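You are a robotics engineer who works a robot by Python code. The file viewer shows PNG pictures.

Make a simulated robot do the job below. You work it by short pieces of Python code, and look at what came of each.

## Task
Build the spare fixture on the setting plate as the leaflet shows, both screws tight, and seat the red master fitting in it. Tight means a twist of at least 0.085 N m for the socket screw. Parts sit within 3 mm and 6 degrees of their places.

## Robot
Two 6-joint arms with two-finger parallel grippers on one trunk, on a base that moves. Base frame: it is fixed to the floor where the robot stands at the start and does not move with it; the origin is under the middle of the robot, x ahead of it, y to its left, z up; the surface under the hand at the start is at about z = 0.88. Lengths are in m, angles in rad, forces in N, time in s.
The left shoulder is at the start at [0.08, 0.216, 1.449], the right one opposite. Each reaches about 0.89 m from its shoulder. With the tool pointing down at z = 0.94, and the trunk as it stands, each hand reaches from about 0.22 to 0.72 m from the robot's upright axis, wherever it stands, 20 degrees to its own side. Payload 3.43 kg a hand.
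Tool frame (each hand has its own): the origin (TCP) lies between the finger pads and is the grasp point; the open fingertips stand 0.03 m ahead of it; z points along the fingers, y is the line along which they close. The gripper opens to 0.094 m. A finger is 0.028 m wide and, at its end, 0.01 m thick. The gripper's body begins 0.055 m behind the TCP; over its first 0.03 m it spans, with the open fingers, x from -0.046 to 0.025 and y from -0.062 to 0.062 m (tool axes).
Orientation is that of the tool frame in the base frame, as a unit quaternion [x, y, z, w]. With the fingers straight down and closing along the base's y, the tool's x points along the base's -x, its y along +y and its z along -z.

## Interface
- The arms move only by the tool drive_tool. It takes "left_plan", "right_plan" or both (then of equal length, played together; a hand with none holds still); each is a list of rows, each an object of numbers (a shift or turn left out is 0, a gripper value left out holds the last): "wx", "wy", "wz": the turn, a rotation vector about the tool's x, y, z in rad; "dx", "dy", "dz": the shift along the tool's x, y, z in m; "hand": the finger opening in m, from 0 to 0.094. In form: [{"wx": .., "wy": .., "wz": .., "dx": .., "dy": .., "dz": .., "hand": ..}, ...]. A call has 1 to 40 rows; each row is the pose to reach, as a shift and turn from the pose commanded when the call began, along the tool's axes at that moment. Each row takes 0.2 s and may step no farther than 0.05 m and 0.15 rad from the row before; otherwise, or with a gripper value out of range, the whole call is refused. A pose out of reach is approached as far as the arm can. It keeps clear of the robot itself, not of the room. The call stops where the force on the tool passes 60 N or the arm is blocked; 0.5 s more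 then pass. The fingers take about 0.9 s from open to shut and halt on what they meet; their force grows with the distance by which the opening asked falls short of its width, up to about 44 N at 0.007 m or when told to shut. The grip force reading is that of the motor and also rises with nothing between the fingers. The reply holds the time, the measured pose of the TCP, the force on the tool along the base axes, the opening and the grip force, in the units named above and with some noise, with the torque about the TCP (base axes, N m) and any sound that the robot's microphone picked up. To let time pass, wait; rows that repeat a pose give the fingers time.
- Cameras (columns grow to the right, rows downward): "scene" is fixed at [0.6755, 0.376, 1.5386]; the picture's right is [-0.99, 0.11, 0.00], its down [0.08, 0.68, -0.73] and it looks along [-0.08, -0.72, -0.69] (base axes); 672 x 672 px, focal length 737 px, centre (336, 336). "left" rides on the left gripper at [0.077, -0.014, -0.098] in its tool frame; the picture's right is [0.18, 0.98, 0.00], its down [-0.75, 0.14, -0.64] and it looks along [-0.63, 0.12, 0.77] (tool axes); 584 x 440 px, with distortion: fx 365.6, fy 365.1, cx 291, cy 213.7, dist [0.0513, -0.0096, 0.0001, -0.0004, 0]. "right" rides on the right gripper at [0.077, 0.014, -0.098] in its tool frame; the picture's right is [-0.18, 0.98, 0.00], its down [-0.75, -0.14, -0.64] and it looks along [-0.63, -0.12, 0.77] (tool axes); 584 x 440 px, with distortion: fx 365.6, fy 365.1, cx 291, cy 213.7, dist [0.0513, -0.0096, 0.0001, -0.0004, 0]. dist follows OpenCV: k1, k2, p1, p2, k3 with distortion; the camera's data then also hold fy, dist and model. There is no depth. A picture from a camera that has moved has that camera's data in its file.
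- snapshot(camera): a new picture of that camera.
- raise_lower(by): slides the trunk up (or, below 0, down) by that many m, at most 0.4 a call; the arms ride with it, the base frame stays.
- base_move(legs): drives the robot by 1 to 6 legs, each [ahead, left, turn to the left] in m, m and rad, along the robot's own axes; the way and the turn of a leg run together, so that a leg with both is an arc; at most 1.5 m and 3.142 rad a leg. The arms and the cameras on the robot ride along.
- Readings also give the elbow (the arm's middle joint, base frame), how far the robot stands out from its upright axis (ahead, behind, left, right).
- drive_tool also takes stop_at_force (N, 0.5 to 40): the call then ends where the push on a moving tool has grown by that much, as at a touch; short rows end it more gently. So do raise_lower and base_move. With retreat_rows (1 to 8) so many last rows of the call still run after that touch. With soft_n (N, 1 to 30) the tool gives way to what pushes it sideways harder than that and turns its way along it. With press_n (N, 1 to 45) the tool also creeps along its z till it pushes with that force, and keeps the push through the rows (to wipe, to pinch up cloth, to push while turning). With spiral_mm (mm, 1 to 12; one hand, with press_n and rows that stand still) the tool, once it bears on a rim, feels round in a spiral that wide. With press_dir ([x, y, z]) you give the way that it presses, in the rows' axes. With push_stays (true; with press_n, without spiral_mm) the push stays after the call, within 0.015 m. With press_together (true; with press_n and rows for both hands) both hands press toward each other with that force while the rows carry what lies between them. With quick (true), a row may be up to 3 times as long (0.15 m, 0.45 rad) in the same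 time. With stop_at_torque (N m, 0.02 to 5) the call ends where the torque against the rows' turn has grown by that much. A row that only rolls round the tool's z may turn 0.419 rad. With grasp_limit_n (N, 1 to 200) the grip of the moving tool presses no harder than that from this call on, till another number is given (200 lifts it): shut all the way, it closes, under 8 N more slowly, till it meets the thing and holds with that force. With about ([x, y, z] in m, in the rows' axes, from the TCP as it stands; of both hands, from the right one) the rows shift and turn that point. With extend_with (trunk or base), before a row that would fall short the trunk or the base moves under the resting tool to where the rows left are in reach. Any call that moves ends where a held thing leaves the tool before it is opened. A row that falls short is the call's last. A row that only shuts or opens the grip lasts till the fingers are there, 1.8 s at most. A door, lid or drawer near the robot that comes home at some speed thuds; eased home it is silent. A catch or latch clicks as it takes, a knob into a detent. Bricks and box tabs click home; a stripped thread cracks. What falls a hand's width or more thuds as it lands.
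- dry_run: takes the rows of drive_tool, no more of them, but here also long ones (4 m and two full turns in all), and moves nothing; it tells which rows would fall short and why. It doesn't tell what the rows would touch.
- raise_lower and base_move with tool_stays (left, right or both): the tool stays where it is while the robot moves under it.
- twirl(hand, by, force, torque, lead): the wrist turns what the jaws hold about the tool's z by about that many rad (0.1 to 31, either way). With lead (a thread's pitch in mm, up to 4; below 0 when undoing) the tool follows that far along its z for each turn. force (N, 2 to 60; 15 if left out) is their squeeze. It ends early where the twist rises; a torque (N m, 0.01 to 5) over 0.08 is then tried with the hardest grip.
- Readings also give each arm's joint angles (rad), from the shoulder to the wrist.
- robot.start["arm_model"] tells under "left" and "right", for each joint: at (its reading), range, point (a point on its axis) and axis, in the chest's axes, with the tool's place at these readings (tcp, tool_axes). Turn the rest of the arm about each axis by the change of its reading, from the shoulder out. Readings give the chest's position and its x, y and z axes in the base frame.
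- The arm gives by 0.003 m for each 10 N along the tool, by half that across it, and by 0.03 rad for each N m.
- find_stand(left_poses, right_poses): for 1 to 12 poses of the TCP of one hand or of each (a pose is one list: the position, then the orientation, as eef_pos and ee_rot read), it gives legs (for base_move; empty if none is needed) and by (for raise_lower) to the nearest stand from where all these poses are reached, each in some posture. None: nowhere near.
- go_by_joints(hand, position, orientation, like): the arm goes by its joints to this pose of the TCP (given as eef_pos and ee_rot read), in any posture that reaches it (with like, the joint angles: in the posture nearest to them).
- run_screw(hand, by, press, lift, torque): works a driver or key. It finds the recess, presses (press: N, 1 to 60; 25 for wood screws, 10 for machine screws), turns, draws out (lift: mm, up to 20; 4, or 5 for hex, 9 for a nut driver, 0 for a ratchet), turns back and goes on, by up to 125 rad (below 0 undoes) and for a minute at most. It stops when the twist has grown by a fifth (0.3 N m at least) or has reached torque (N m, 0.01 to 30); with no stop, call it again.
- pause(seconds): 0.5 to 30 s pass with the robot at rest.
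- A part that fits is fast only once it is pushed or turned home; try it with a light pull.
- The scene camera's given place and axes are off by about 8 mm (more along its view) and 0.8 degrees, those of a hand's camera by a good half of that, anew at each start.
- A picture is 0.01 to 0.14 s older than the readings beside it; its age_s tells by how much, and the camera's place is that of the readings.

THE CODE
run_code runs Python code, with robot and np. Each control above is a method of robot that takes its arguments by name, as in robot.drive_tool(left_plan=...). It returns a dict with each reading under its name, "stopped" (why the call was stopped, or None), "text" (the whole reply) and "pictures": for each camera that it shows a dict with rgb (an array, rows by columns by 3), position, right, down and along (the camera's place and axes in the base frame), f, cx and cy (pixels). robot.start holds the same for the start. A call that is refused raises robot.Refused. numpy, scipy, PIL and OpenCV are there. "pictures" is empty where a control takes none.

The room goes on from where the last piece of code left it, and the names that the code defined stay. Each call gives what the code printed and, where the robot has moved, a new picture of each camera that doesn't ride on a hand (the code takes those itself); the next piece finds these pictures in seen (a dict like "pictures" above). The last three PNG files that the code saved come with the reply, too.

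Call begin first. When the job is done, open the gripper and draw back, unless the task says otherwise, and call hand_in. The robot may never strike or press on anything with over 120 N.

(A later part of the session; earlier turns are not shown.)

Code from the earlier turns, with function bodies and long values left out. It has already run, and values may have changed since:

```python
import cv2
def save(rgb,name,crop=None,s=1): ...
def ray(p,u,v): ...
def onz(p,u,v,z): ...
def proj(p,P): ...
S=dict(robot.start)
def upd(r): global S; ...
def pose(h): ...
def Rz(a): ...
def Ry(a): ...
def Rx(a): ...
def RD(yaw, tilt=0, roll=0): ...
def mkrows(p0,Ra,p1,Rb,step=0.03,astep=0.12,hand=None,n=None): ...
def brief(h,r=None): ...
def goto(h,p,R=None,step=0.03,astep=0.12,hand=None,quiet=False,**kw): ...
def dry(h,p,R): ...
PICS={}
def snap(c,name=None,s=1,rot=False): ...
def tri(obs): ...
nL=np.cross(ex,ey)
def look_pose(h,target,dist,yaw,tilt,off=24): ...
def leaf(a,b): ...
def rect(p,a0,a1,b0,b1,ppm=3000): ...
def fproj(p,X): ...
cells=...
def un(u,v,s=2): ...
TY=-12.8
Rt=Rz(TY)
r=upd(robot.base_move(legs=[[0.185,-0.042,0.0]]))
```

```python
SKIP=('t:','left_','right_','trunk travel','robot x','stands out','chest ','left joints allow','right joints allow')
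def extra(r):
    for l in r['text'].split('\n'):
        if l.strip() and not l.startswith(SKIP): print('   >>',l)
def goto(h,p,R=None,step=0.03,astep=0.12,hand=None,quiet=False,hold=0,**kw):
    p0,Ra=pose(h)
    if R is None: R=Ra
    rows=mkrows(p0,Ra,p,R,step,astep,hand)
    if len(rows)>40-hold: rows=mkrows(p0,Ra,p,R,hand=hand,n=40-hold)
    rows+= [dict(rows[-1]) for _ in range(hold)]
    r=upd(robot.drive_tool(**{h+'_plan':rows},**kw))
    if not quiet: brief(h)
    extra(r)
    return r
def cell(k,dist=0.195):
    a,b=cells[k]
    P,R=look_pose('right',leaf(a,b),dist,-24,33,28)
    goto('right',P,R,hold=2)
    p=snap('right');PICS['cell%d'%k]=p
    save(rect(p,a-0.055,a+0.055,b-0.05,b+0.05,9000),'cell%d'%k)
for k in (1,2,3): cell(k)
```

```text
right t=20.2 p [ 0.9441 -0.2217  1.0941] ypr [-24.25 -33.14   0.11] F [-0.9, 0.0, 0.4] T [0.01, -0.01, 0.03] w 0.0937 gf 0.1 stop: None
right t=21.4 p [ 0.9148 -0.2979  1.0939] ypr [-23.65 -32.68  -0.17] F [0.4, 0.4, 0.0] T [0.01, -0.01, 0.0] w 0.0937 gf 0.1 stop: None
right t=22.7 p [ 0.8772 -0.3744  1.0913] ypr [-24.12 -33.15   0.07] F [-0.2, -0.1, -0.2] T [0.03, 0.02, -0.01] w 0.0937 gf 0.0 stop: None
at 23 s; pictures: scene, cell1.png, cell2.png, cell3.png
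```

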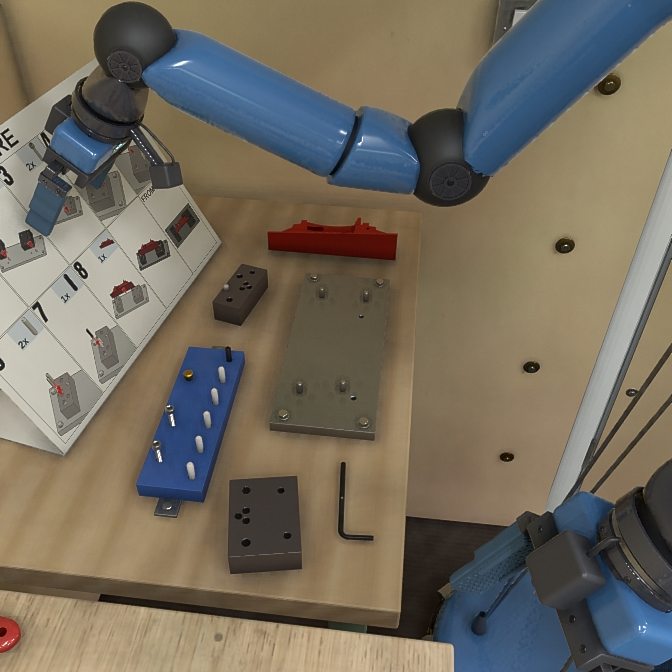

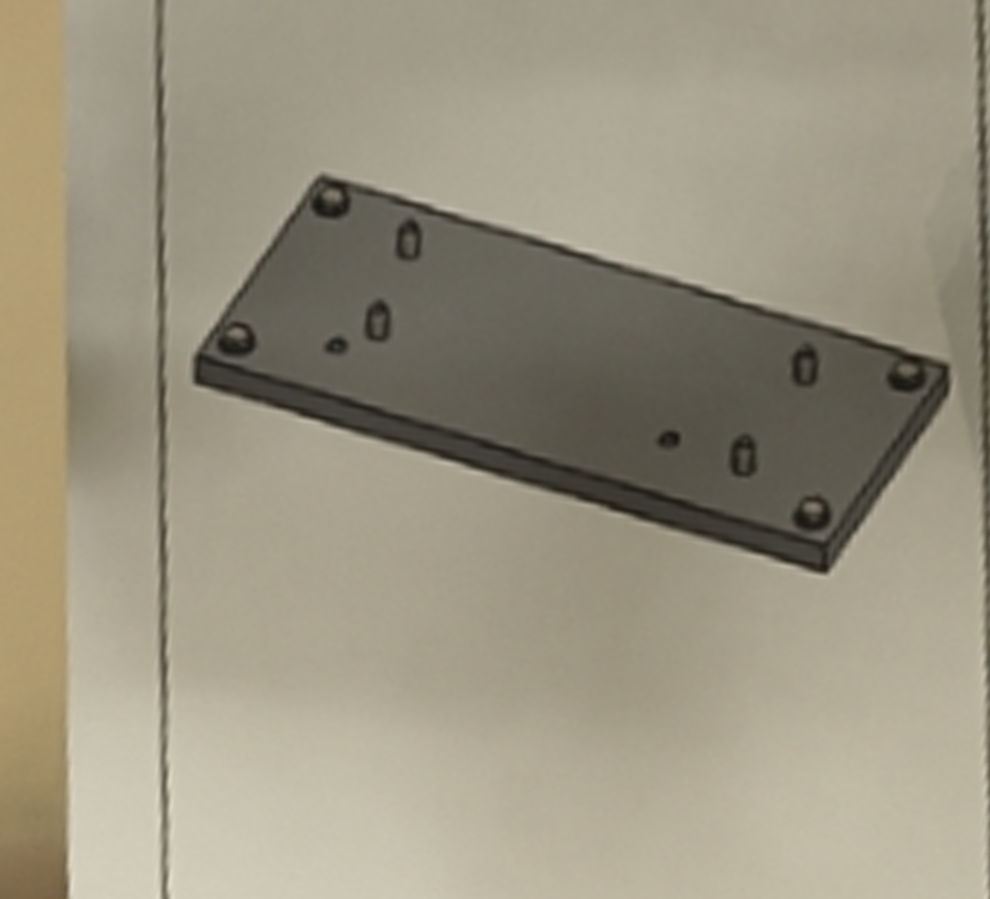

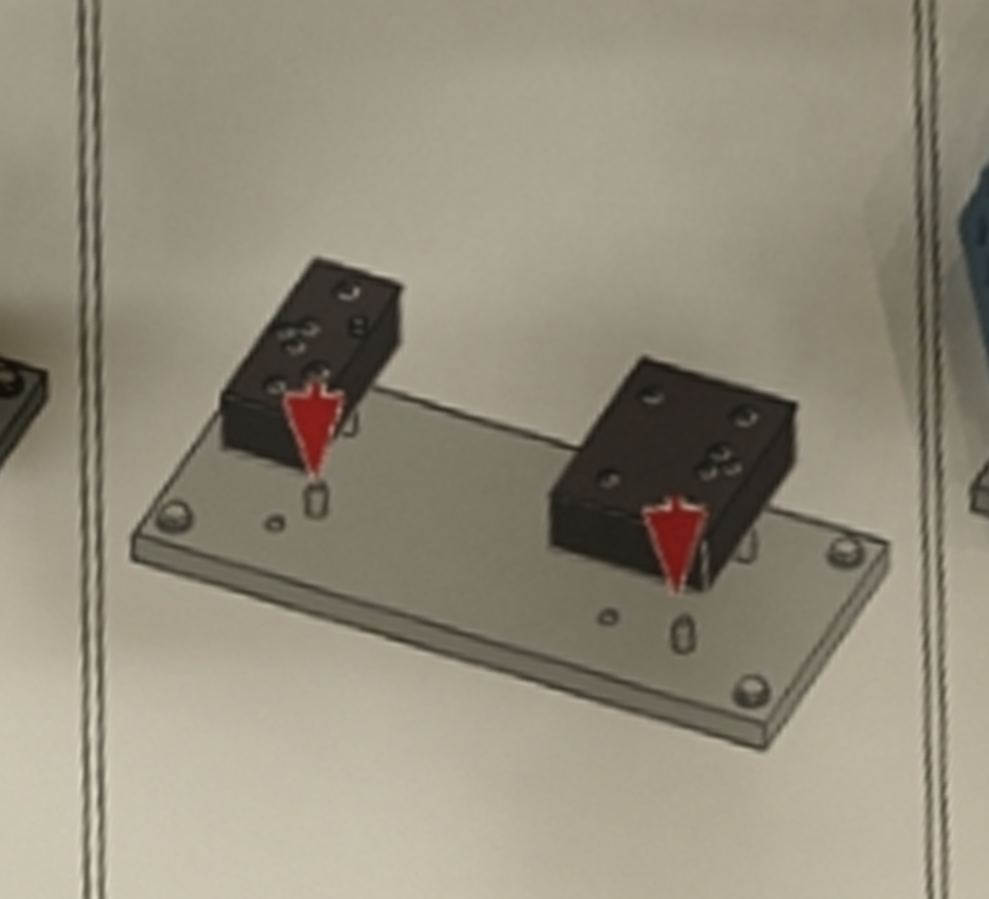

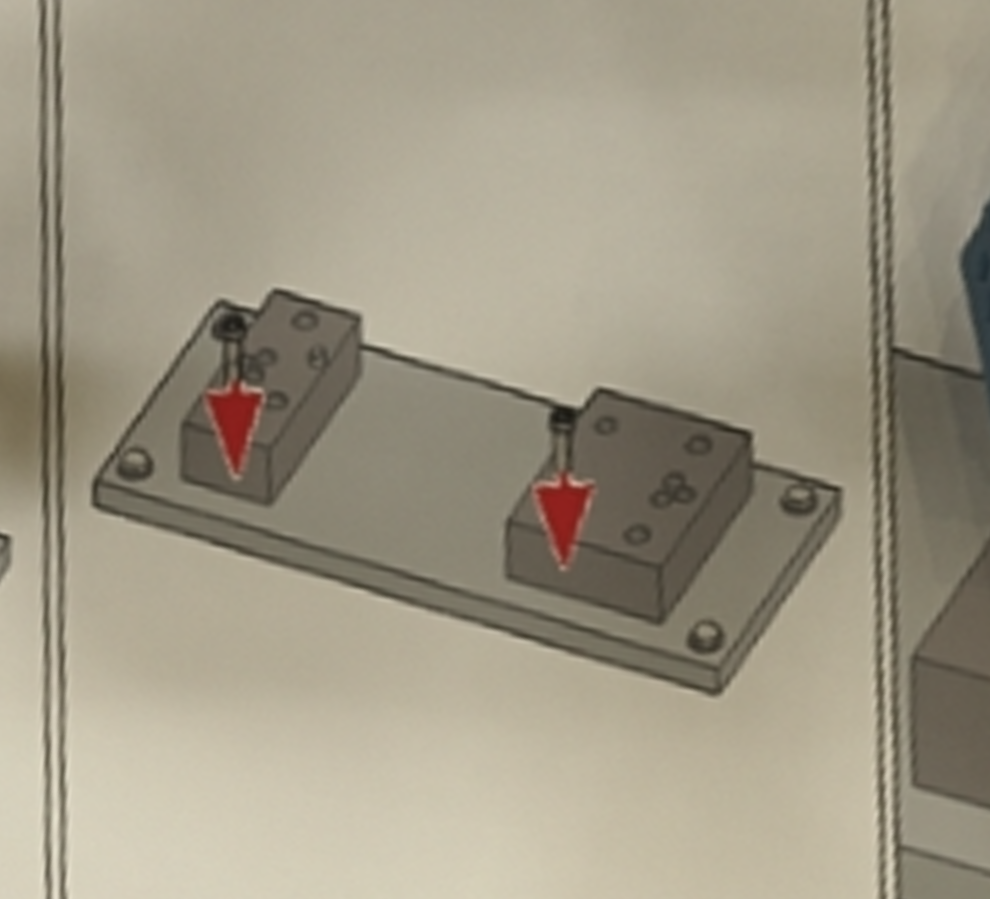

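```python
for k in (4,5): cell(k)
P,R=look_pose('right',leaf(*cells[10]),0.25,-24,33,28);goto('right',P,R)
cell(10,0.185)
```

```text
right t=23.9 p [ 0.8343 -0.4505  1.0861] ypr [-24.12 -33.15   0.07] F [0.6, -0.4, -0.8] T [0.0, -0.03, 0.0] w 0.0937 gf 0.1 stop: None
right t=25.3 p [ 0.8028 -0.5292  1.0833] ypr [-24.06 -32.53   0.05] F [-0.4, 0.2, -0.5] T [0.01, -0.01, -0.02] w 0.0937 gf 0.0 stop: None
right t=26.8 p [ 0.7082 -0.4777  1.0028] ypr [-24.13 -33.26   0.1 ] F [0.5, 0.0, 1.0] T [-0.04, -0.02, 0.01] w 0.0937 gf 0.0 stop: None
right t=28.1 p [ 0.7548 -0.5076  0.9728] ypr [-23.46 -33.1   -0.5 ] F [0.1, 0.5, 0.6] T [0.01, 0.02, 0.0] w 0.0937 gf 0.1 stop: None
at 28 s; pictures: scene, cell4.png, cell5.png, cell10.png
```

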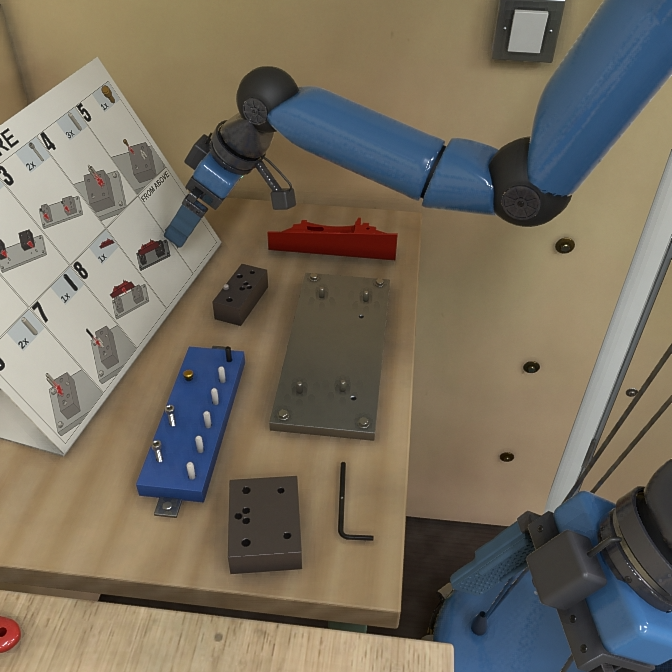

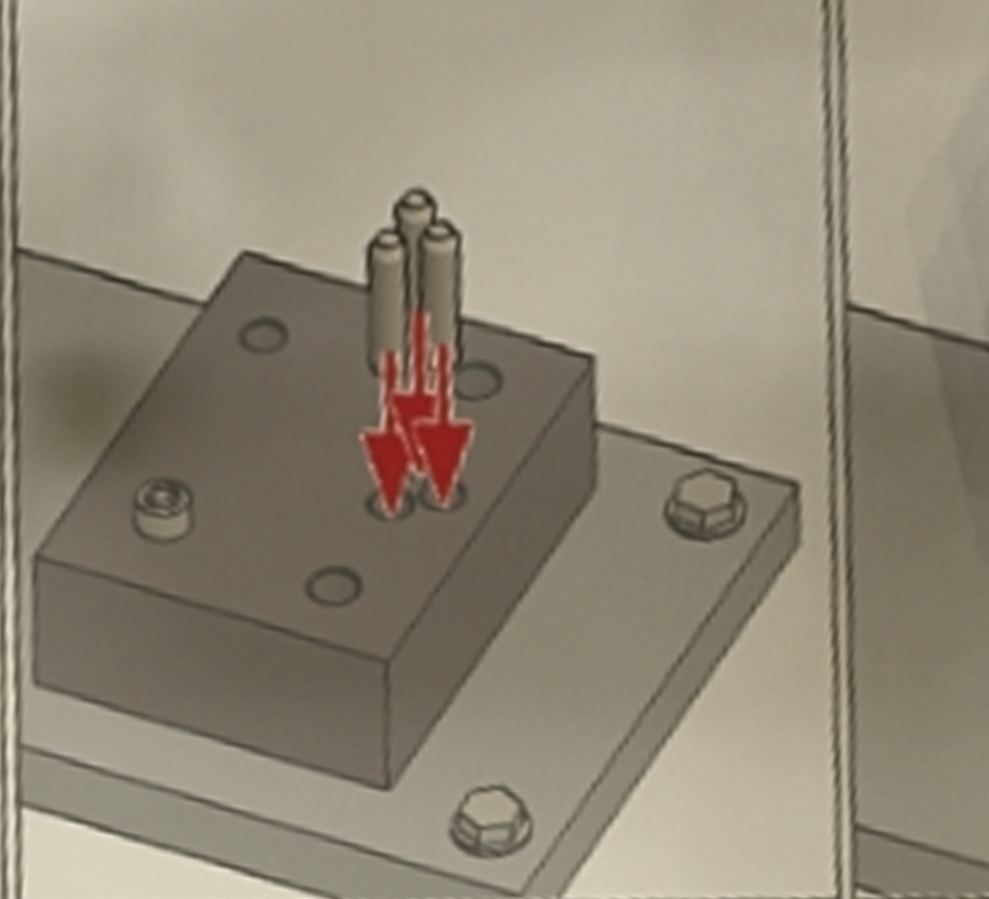

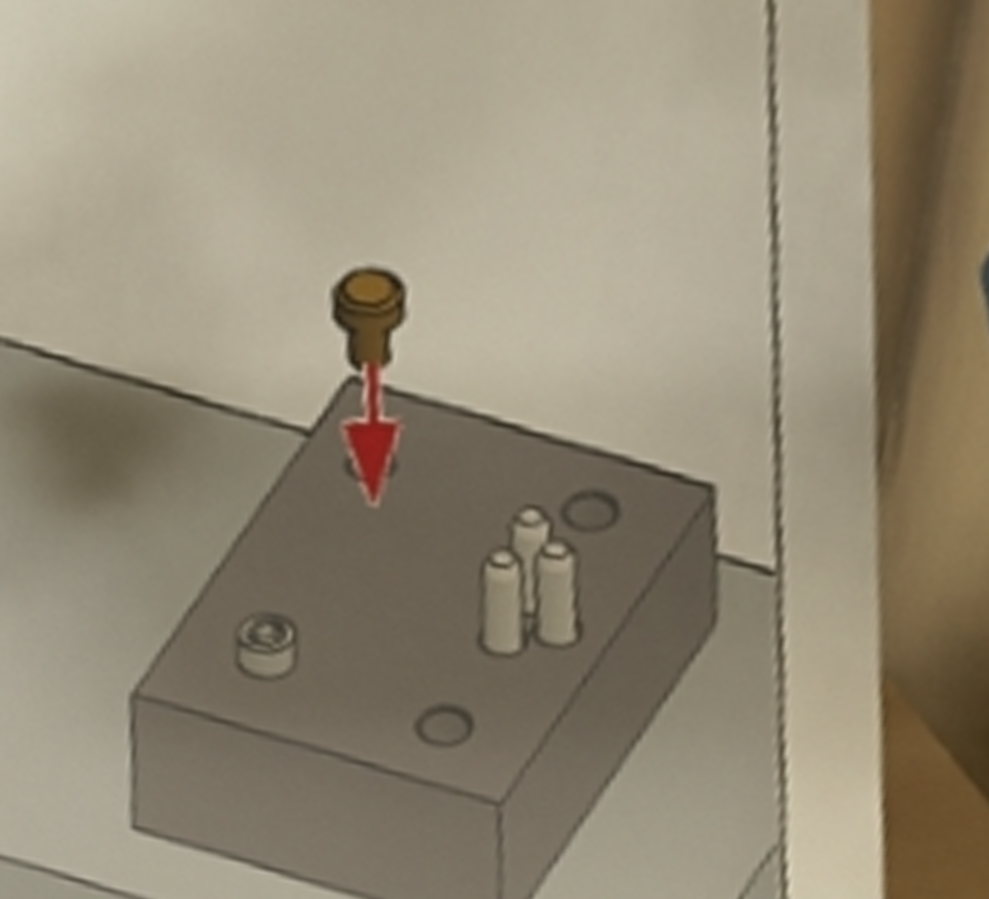

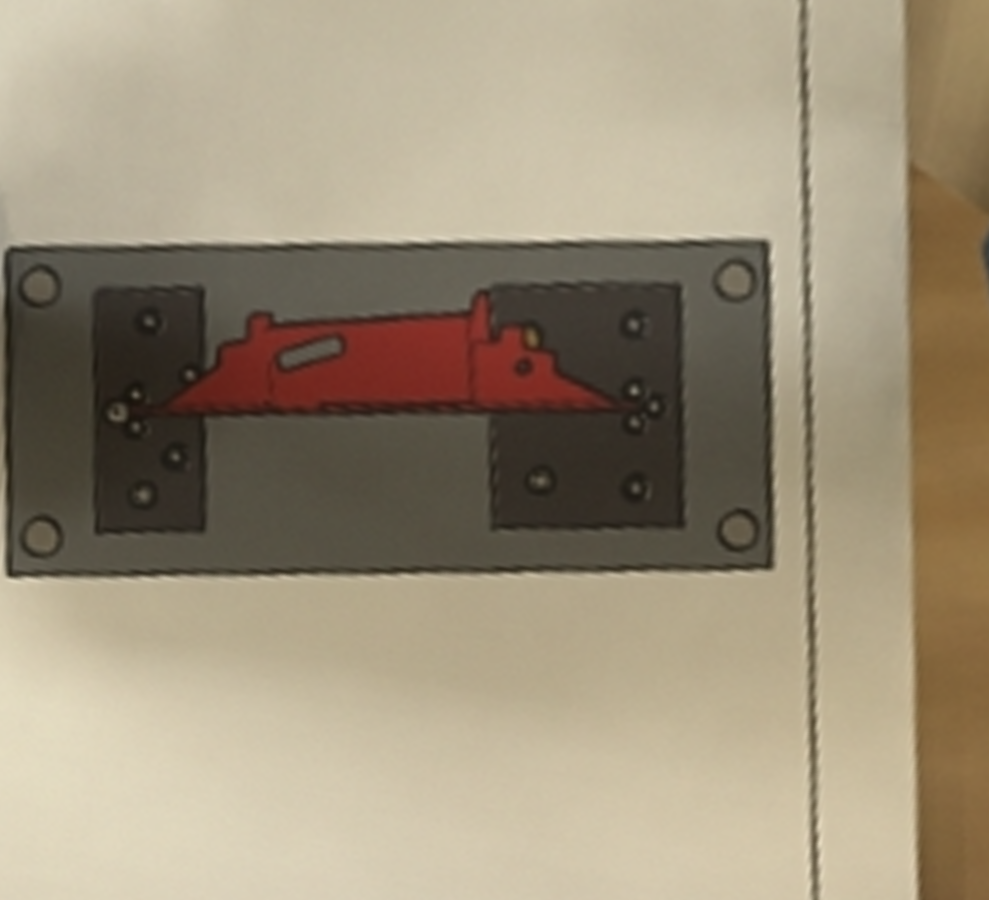

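```python
for k in (9,8,7): cell(k,0.19)
```

```text
right t=29.2 p [ 0.7869 -0.4288  0.9759] ypr [-24.03 -32.97   0.25] F [-0.6, -0.5, -0.8] T [0.01, 0.02, 0.02] w 0.0937 gf 0.1 stop: None
right t=30.2 p [ 0.8211 -0.3522  0.9747] ypr [-23.99 -32.99   0.13] F [-0.3, 0.4, 1.2] T [-0.03, 0.04, 0.02] w 0.0937 gf 0.1 stop: None
right t=31.5 p [ 0.8513 -0.2716  0.9695] ypr [-24.08 -32.9    0.01] F [0.0, 0.3, 0.4] T [0.01, 0.02, 0.0] w 0.0937 gf 0.0 stop: None
at 31 s; pictures: scene, cell9.png, cell8.png, cell7.png
```

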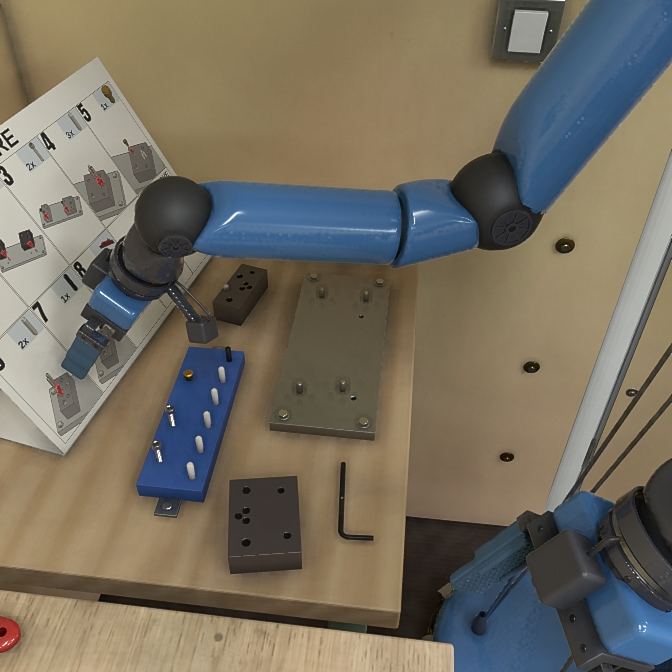

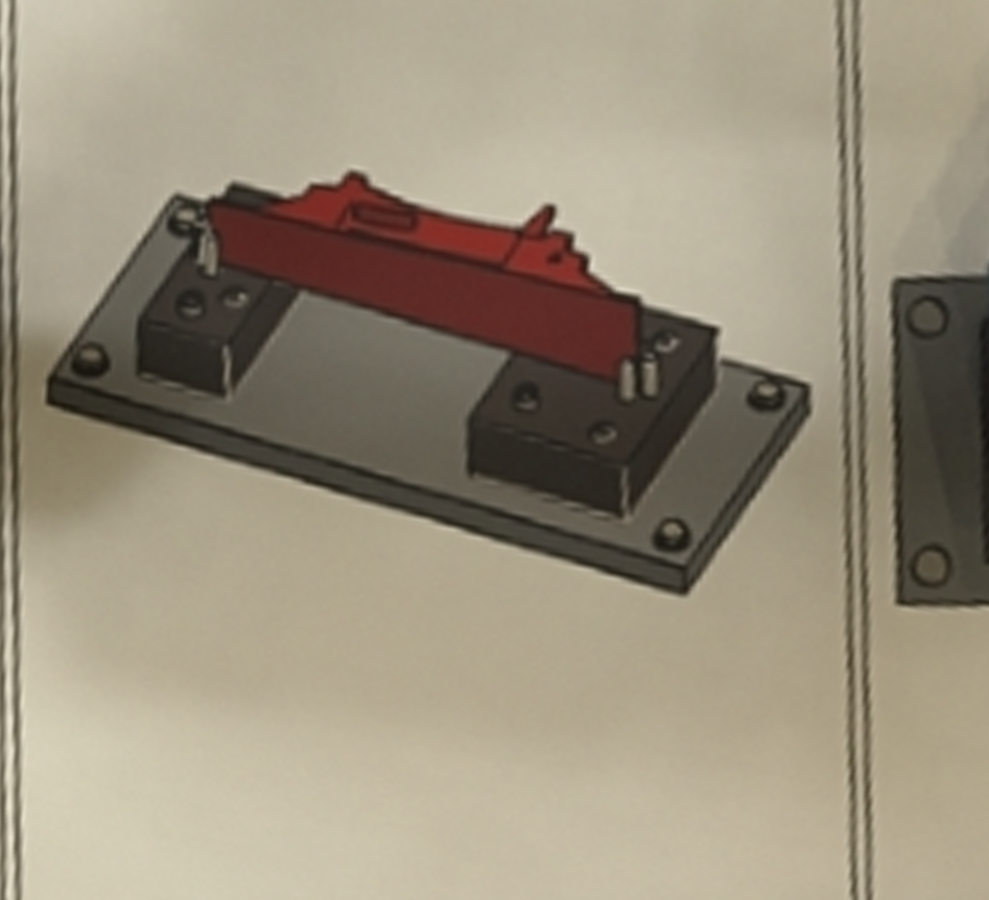

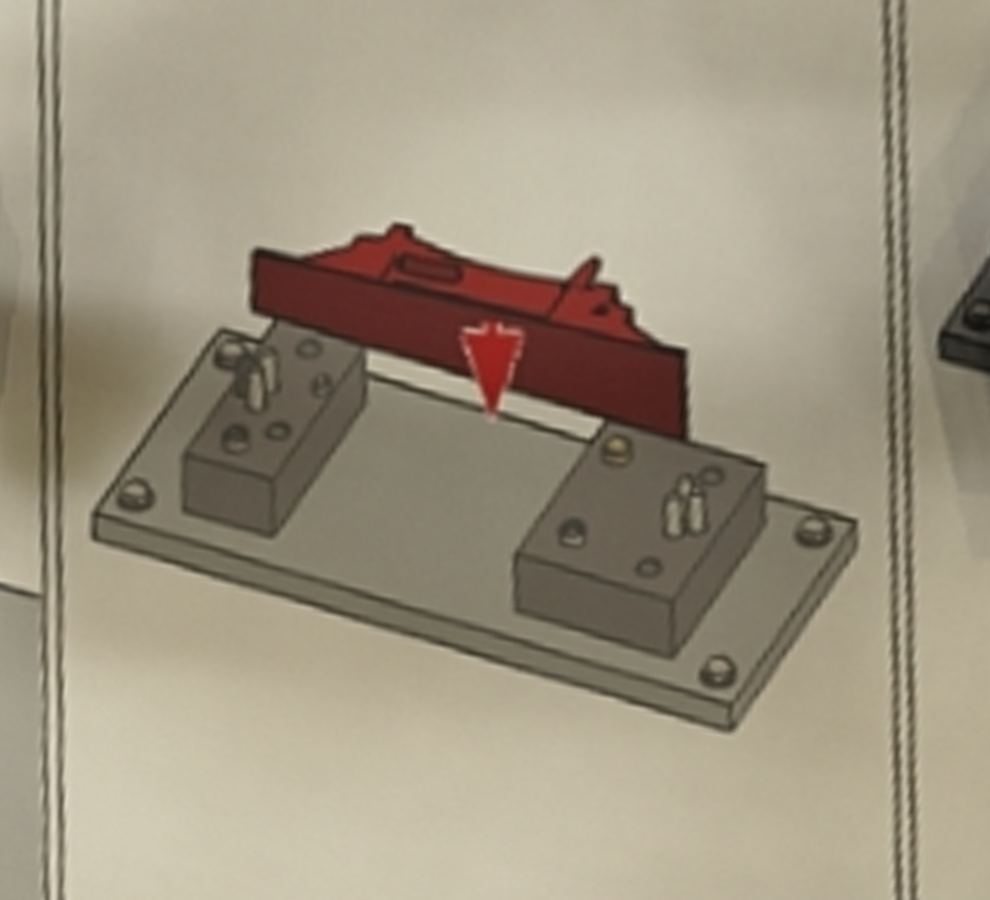

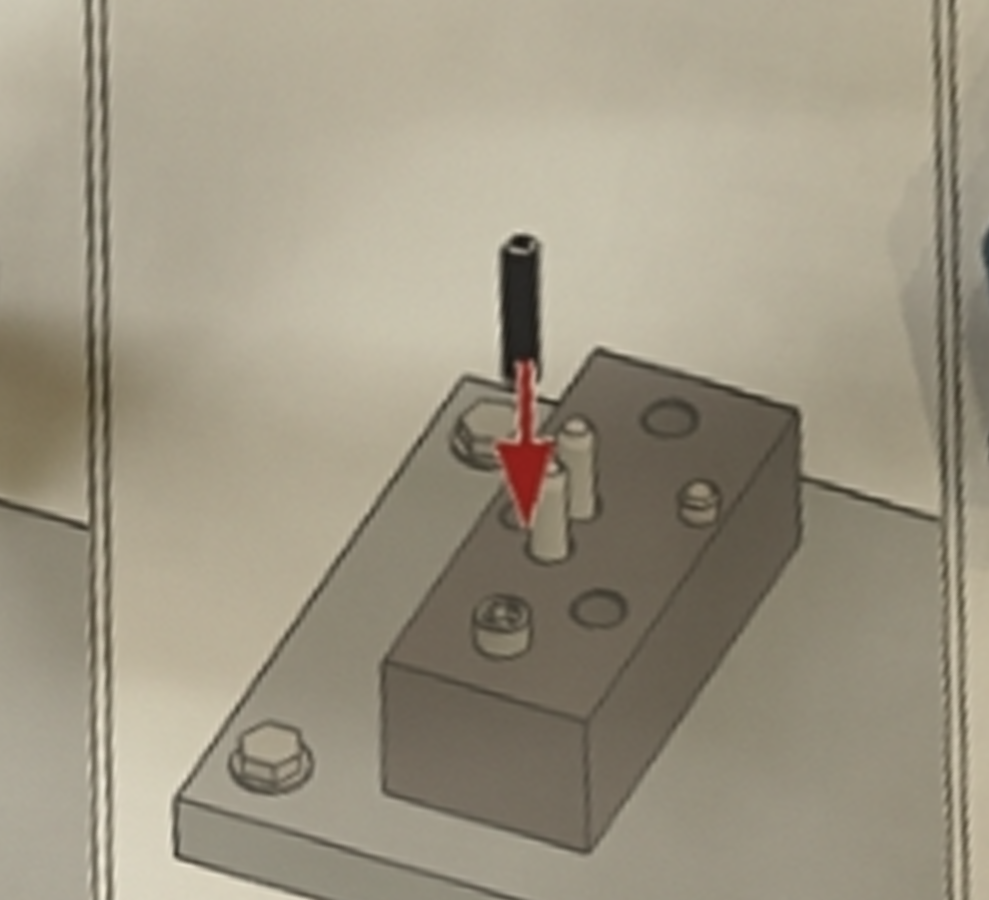

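```python
cell(6,0.19)
p,R=pose('right');goto('right',p+nL*0.08+[0,0,0.02],R)
```

```text
right t=32.7 p [ 0.8919 -0.1931  0.9663] ypr [-24.08 -32.9    0.01] F [0.6, 0.1, -0.5] T [-0.02, 0.0, -0.03] w 0.0937 gf 0.0 stop: None
right t=33.9 p [ 0.8239 -0.1652  1.0283] ypr [-24.08 -32.9    0.01] F [-0.1, 0.3, -0.4] T [0.01, -0.01, 0.0] w 0.0937 gf 0.0 stop: None
at 34 s; pictures: scene, cell6.png
```

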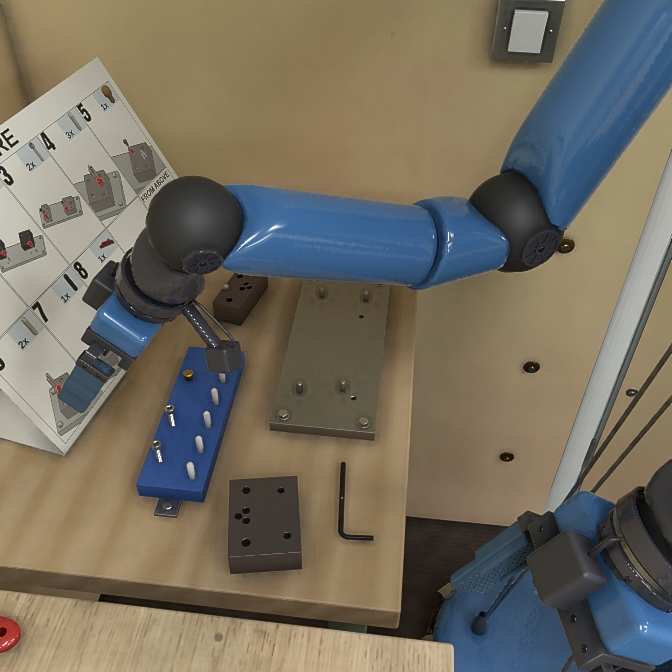

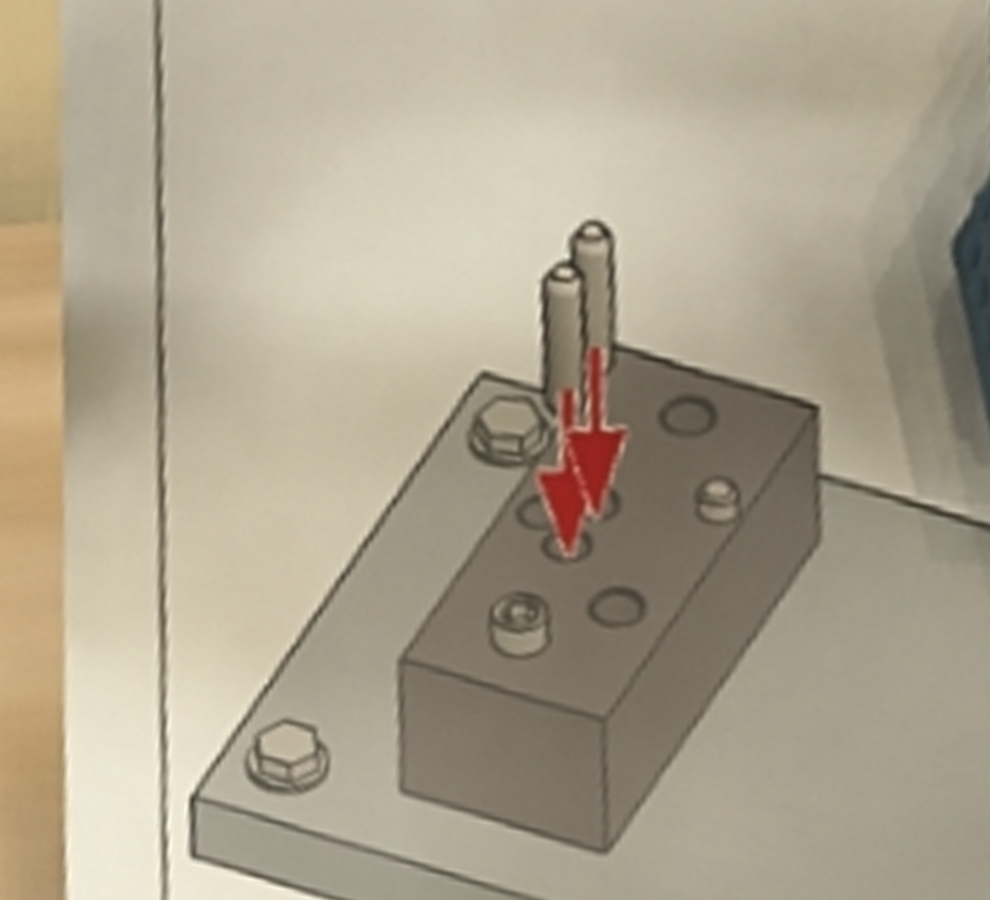

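```python
r=upd(robot.raise_lower(by=0.06));extra(r);print(S['chest position'],S['trunk travel left (down, up)'])
def W(u,v,z): return Rt@np.array([u,v,z])
def toW(X): return Rt.T@np.array(X)
def snapP(h,name,s=2,show=True):
    r=robot.snapshot(camera=h)
    p=r['pictures'][h]
    if h+'_eef_pos' in r: upd(r)
    if h!='scene': p['tp'],p['tR']=pose(h)
    p['h']=h
    PICS[name]=p
    if show: save(p['rgb'][::-1,::-1].copy() if h!='scene' else p['rgb'],name,None,s)
    return p
print(robot.snapshot(camera='right').keys())
goto('right',W(0.66,-0.15,1.02),RD(TY,0),hold=2)
p=snapP('right','s1')
print(p['tR'].T@(p['position']-p['tp']),p['tR'].T@p['right'],p['tR'].T@p['down'],p['tR'].T@p['along'])
```

```text
[0.1815, -0.0434, 1.5061] [-0.84, 0.0]
dict_keys(['stopped', 'text', 'taken', 'pictures'])
right t=37.6 p [ 0.6116 -0.2915  1.0212] ypr [-12.74  -0.23   0.03] F [-0.6, -0.4, -1.2] T [0.0, -0.02, 0.0] w 0.0937 gf 0.0 stop: None
[ 0.0766  0.0135 -0.0973] [-0.1825  0.9833 -0.0009] [-0.7523 -0.1403 -0.6438] [-0.633  -0.1167  0.7653]
at 38 s; pictures: scene, s1.png
```

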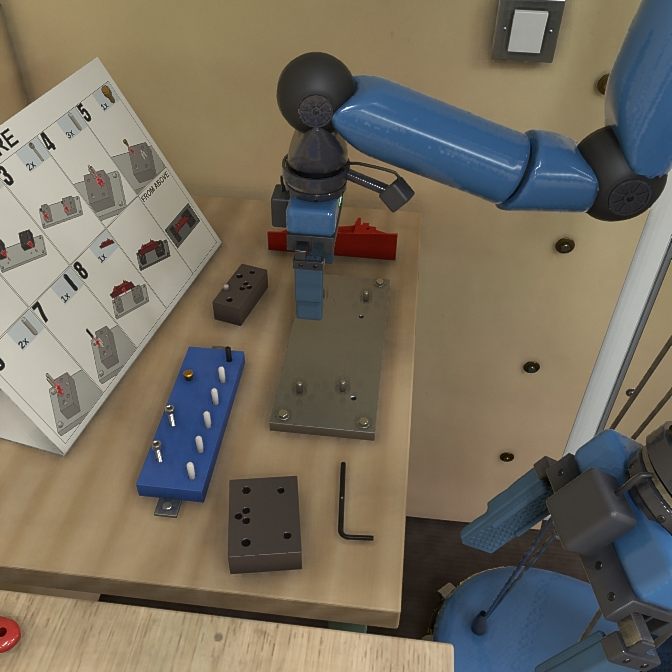

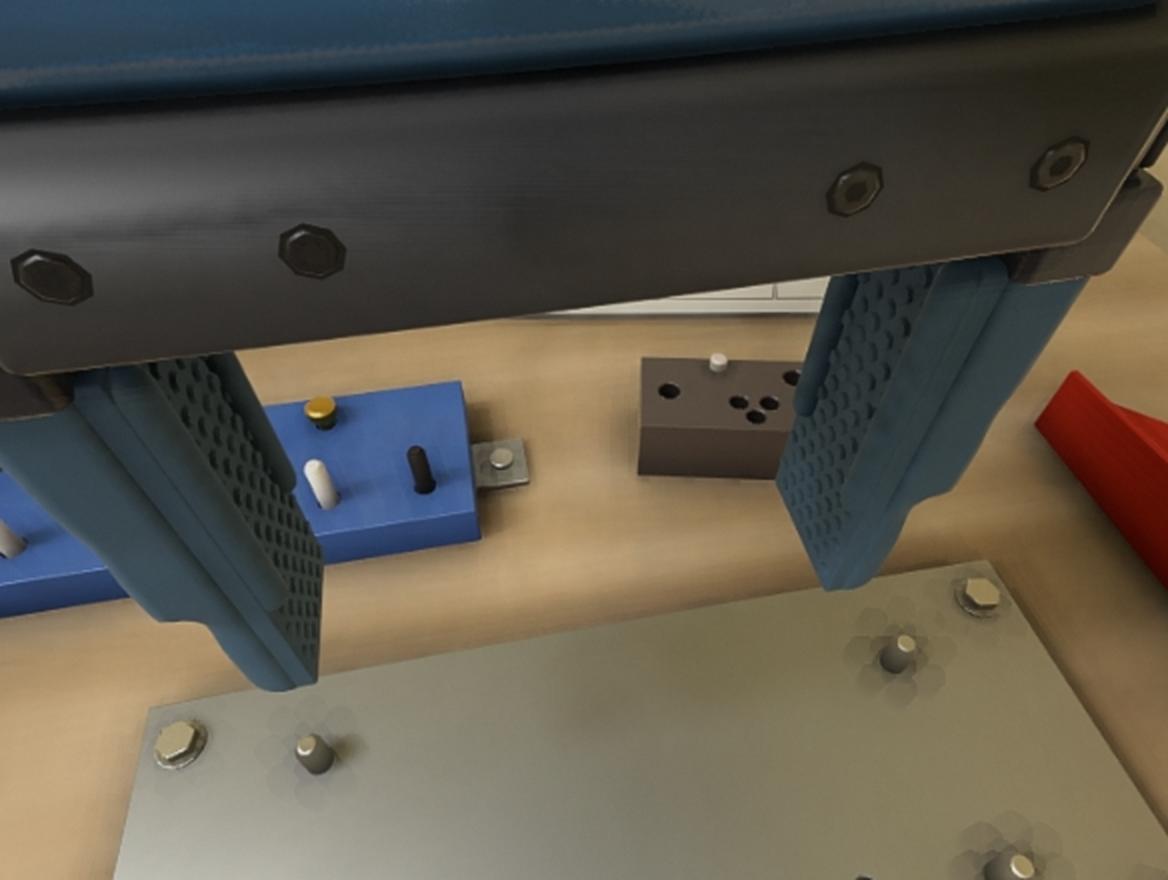

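```python
for i in range(4):
    r=upd(robot.pause(seconds=0.5))
    q=robot.snapshot(camera='right');p=q['pictures']['right']
    tp,tR=pose('right')
    print(S['right_eef_pos'],S['right_ee_rot'],p['position'],p['along'],tR.T@(p['position']-tp),S['right_contact_force'],S['robot x, y, heading'],S['chest position'])
print(q['text'],q['taken'])
print(r['text'])
print(repr(p['position'][0]),repr(p['along'][0]))
```

```text
[0.6115, -0.2916, 1.0213] [0.111, 0.994, 0.0, 0.002] [ 0.5394 -0.2615  1.1182] [ 0.5946 -0.2544 -0.7627] [ 0.0766  0.0135 -0.0972] [0.3, 0.3, -0.9] [0.1838, -0.0464, 0.003] [0.1814, -0.0435, 1.5062]
[0.6115, -0.2916, 1.0213] [0.111, 0.994, 0.0, 0.002] [ 0.5394 -0.2615  1.1183] [ 0.5947 -0.2544 -0.7626] [ 0.0766  0.0135 -0.0973] [-0.1, 0.6, 0.4] [0.1838, -0.0464, 0.003] [0.1814, -0.0436, 1.5062]
[0.6116, -0.2915, 1.0213] [0.111, 0.994, 0.0, 0.002] [ 0.5395 -0.2614  1.1182] [ 0.5946 -0.2544 -0.7627] [ 0.0766  0.0135 -0.0972] [0.6, 0.1, 0.0] [0.1838, -0.0463, 0.003] [0.1816, -0.0434, 1.5062]
[0.6116, -0.2915, 1.0213] [0.111, 0.994, 0.0, 0.002] [ 0.5395 -0.2614  1.1182] [ 0.5946 -0.2544 -0.7627] [ 0.0766  0.0135 -0.0972] [0.2, -0.6, 0.0] [0.1838, -0.0464, 0.003] [0.1816, -0.0434, 1.5062]
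taken 
t: 39.6
left_eef_pos: [0.521, 0.1664, 1.1135]
left_ee_rot: [0.0, 0.952, 0.0, 0.305]
left_contact_force: [-0.3, 0.5, -0.2]
left_mean force: [0.06, -0.44, -0.08]
left_wrist_torque: [0.03, 0.0, 0.0]
left_grip_width: 0.0943
left_grip_force: 0.1
left_joint angles: [-0.059, -0.564, 0.0, 2.567, -0.035, -1.389, 0.052]
left_elbow: [0.0963, 0.1818, 1.1798]
right_eef_pos: [0.6116, -0.2915, 1.0213]
right_ee_rot: [0.111, 0.994, 0.0, 0.002]
right_contact_force: [0.2, -0.6, 0.0]
right_mean force: [-0.38, -0.04, -0.09]
right_wrist_torque: [-0.02, 0.02, -0.01]
right_grip_width: 0.0937
right_grip_force: 0.1
right_joint angles: [0.099, 0.009, 0.0, 1.939, 0.0, -1.943, 0.126]
right_elbow: [0.3041, -0.2623, 1.1443]
trunk travel left (down, up): [-0.84, 0.0]
robot x, y, heading: [0.1838, -0.0464, 0.003]
stands out: [0.477, 0.363, 0.348, 0.349]
chest position: [0.1816, -0.0434, 1.5062]
chest axes: [[1.0, 0.0037, -0.0001], [-0.0037, 1.0, 0.0], [0.0001, 0.0, 1.0]]
np.float64(0.5395) np.float64(0.5946)
at 40 s; pictures: scene
```

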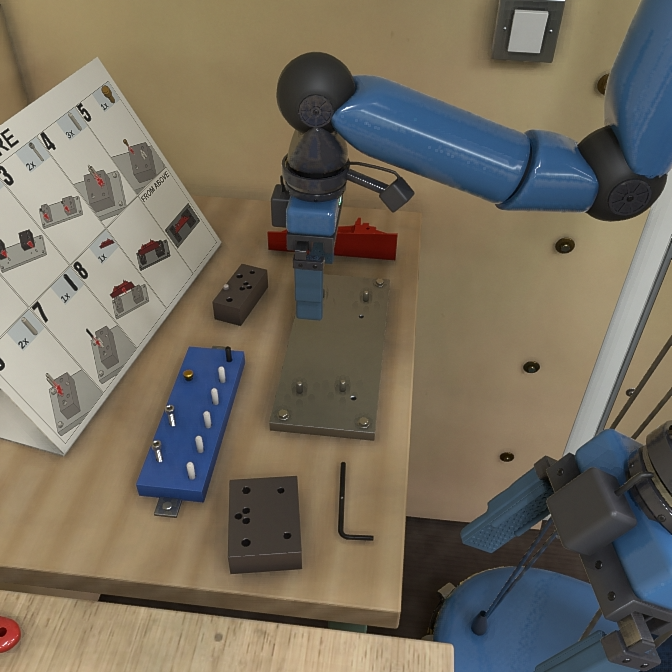

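```python
views=[(0.63,-0.07,0.985,0,0),(0.63,-0.07,0.985,50,0),(0.64,-0.08,0.985,100,0),(0.64,-0.08,0.99,150,0),(0.63,-0.07,0.95,60,0),(0.63,-0.07,0.95,0,0),(0.63,-0.07,0.95,-50,0),(0.64,-0.07,0.985,-90,0),(0.64,-0.16,1.0,-90,0),(0.64,-0.22,0.99,-140,0),(0.63,-0.24,0.985,-50,0),(0.62,-0.24,0.985,0,0),(0.63,-0.24,0.955,0,0),(0.63,-0.22,0.985,70,0),(0.60,-0.15,1.03,0,0),(0.62,-0.15,1.0,0,20)]
for i,(u,v,z,yaw,tilt) in enumerate(views):
    goto('right',W(u,v,z),RD(TY+yaw,tilt),hold=3,astep=0.14)
    snapP('right','c%d'%i,show=False)
def sheet(names,name,cols=3,s=1.0,crop=(0,0,584,300)):
    ims=[]
    for n in names:
        a=PICS[n]['rgb'][crop[1]:crop[3],crop[0]:crop[2]][::-1,::-1].copy()
        a=cv2.resize(a,None,fx=s,fy=s,interpolation=cv2.INTER_CUBIC)
        cv2.putText(a,n,(5,20),0,0.7,(255,255,0),2);ims.append(a)
    while len(ims)%cols: ims.append(ims[0]*0)
    save(np.vstack([np.hstack(ims[i:i+cols]) for i in range(0,len(ims),cols)]),name)
sheet(['c%d'%i for i in range(8)],'sh1',2);sheet(['c%d'%i for i in range(8,16)],'sh2',2)
```

```text
right t=41.1 p [ 0.5972 -0.2091  0.9861] ypr [-12.63   0.22  -0.14] F [-0.2, 0.1, -0.6] T [0.0, 0.04, -0.02] w 0.0937 gf 0.0 stop: None
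right t=43.2 p [ 0.601  -0.2088  0.9829] ypr [36.83  0.25 -0.04] F [-0.2, 0.0, 0.0] T [0.01, 0.0, 0.0] w 0.0937 gf 0.0 stop: None
right t=45.3 p [ 0.6039 -0.2183  0.9871] ypr [87.   -0.25 -0.07] F [-0.6, 0.2, -0.2] T [0.03, 0.0, 0.02] w 0.0937 gf 0.0 stop: None
right t=47.4 p [ 0.6063 -0.2212  0.9889] ypr [137.55   0.32  -0.12] F [-0.3, -0.3, 0.7] T [-0.01, 0.02, 0.0] w 0.0937 gf 0.1 stop: None
right t=50.5 p [ 0.6009 -0.2076  0.9497] ypr [46.92  0.27  0.24] F [0.2, -0.2, -0.3] T [-0.02, 0.0, -0.02] w 0.0937 gf 0.2 stop: None
right t=52.8 p [ 0.5969 -0.2081  0.9505] ypr [-12.74  -0.32   0.27] F [-0.3, -0.1, 0.0] T [0.02, 0.03, 0.01] w 0.0937 gf 0.0 stop: None
right t=54.9 p [ 0.5993 -0.206   0.9505] ypr [-62.67   0.08  -0.31] F [-0.4, -0.4, -0.2] T [-0.05, -0.01, 0.0] w 0.0937 gf 0.0 stop: None
right t=56.8 p [ 0.6094 -0.211   0.9837] ypr [-102.66    0.16   -0.02] F [-0.1, 0.3, 0.8] T [-0.01, 0.03, 0.03] w 0.0937 gf 0.1 stop: None
right t=58.3 p [ 0.5869 -0.2972  0.9987] ypr [-103.07   -0.23    0.11] F [0.8, 0.0, 0.9] T [0.02, 0.03, 0.02] w 0.0937 gf 0.1 stop: None
right t=60.5 p [ 0.5745 -0.3578  0.991 ] ypr [-152.71   -0.14    0.08] F [0.4, 0.2, -0.9] T [0.03, -0.01, 0.0] w 0.0937 gf 0.1 stop: None
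right t=63.5 p [ 0.5624 -0.3737  0.9842] ypr [-62.67   0.12   0.2 ] F [0.2, -1.0, 0.5] T [-0.03, 0.01, 0.01] w 0.0937 gf 0.1 stop: None
right t=65.6 p [ 0.5523 -0.3711  0.9871] ypr [-12.86  -0.23   0.03] F [-0.4, -0.2, 0.7] T [0.01, 0.0, -0.02] w 0.0937 gf 0.0 stop: None
right t=66.7 p [ 0.5603 -0.3714  0.9537] ypr [-12.86  -0.23   0.03] F [0.3, -1.0, -0.2] T [-0.04, -0.03, -0.01] w 0.0937 gf 0.1 stop: None
right t=69.2 p [ 0.5661 -0.3562  0.9847] ypr [57.39  0.09  0.31] F [-0.5, -0.2, 0.0] T [0.0, -0.03, -0.01] w 0.0937 gf 0.0 stop: None
right t=71.7 p [ 0.5517 -0.2777  1.0295] ypr [-12.86   0.2   -0.25] F [-0.2, -0.8, -0.3] T [0.02, -0.02, -0.03] w 0.0937 gf 0.0 stop: None
right t=73.0 p [ 0.5723 -0.2845  1.0014] ypr [-12.89 -20.     0.41] F [-0.1, 0.8, -0.9] T [-0.01, 0.0, 0.04] w 0.0937 gf 0.0 stop: None
at 73 s; pictures: scene, sh1.png, sh2.png
```

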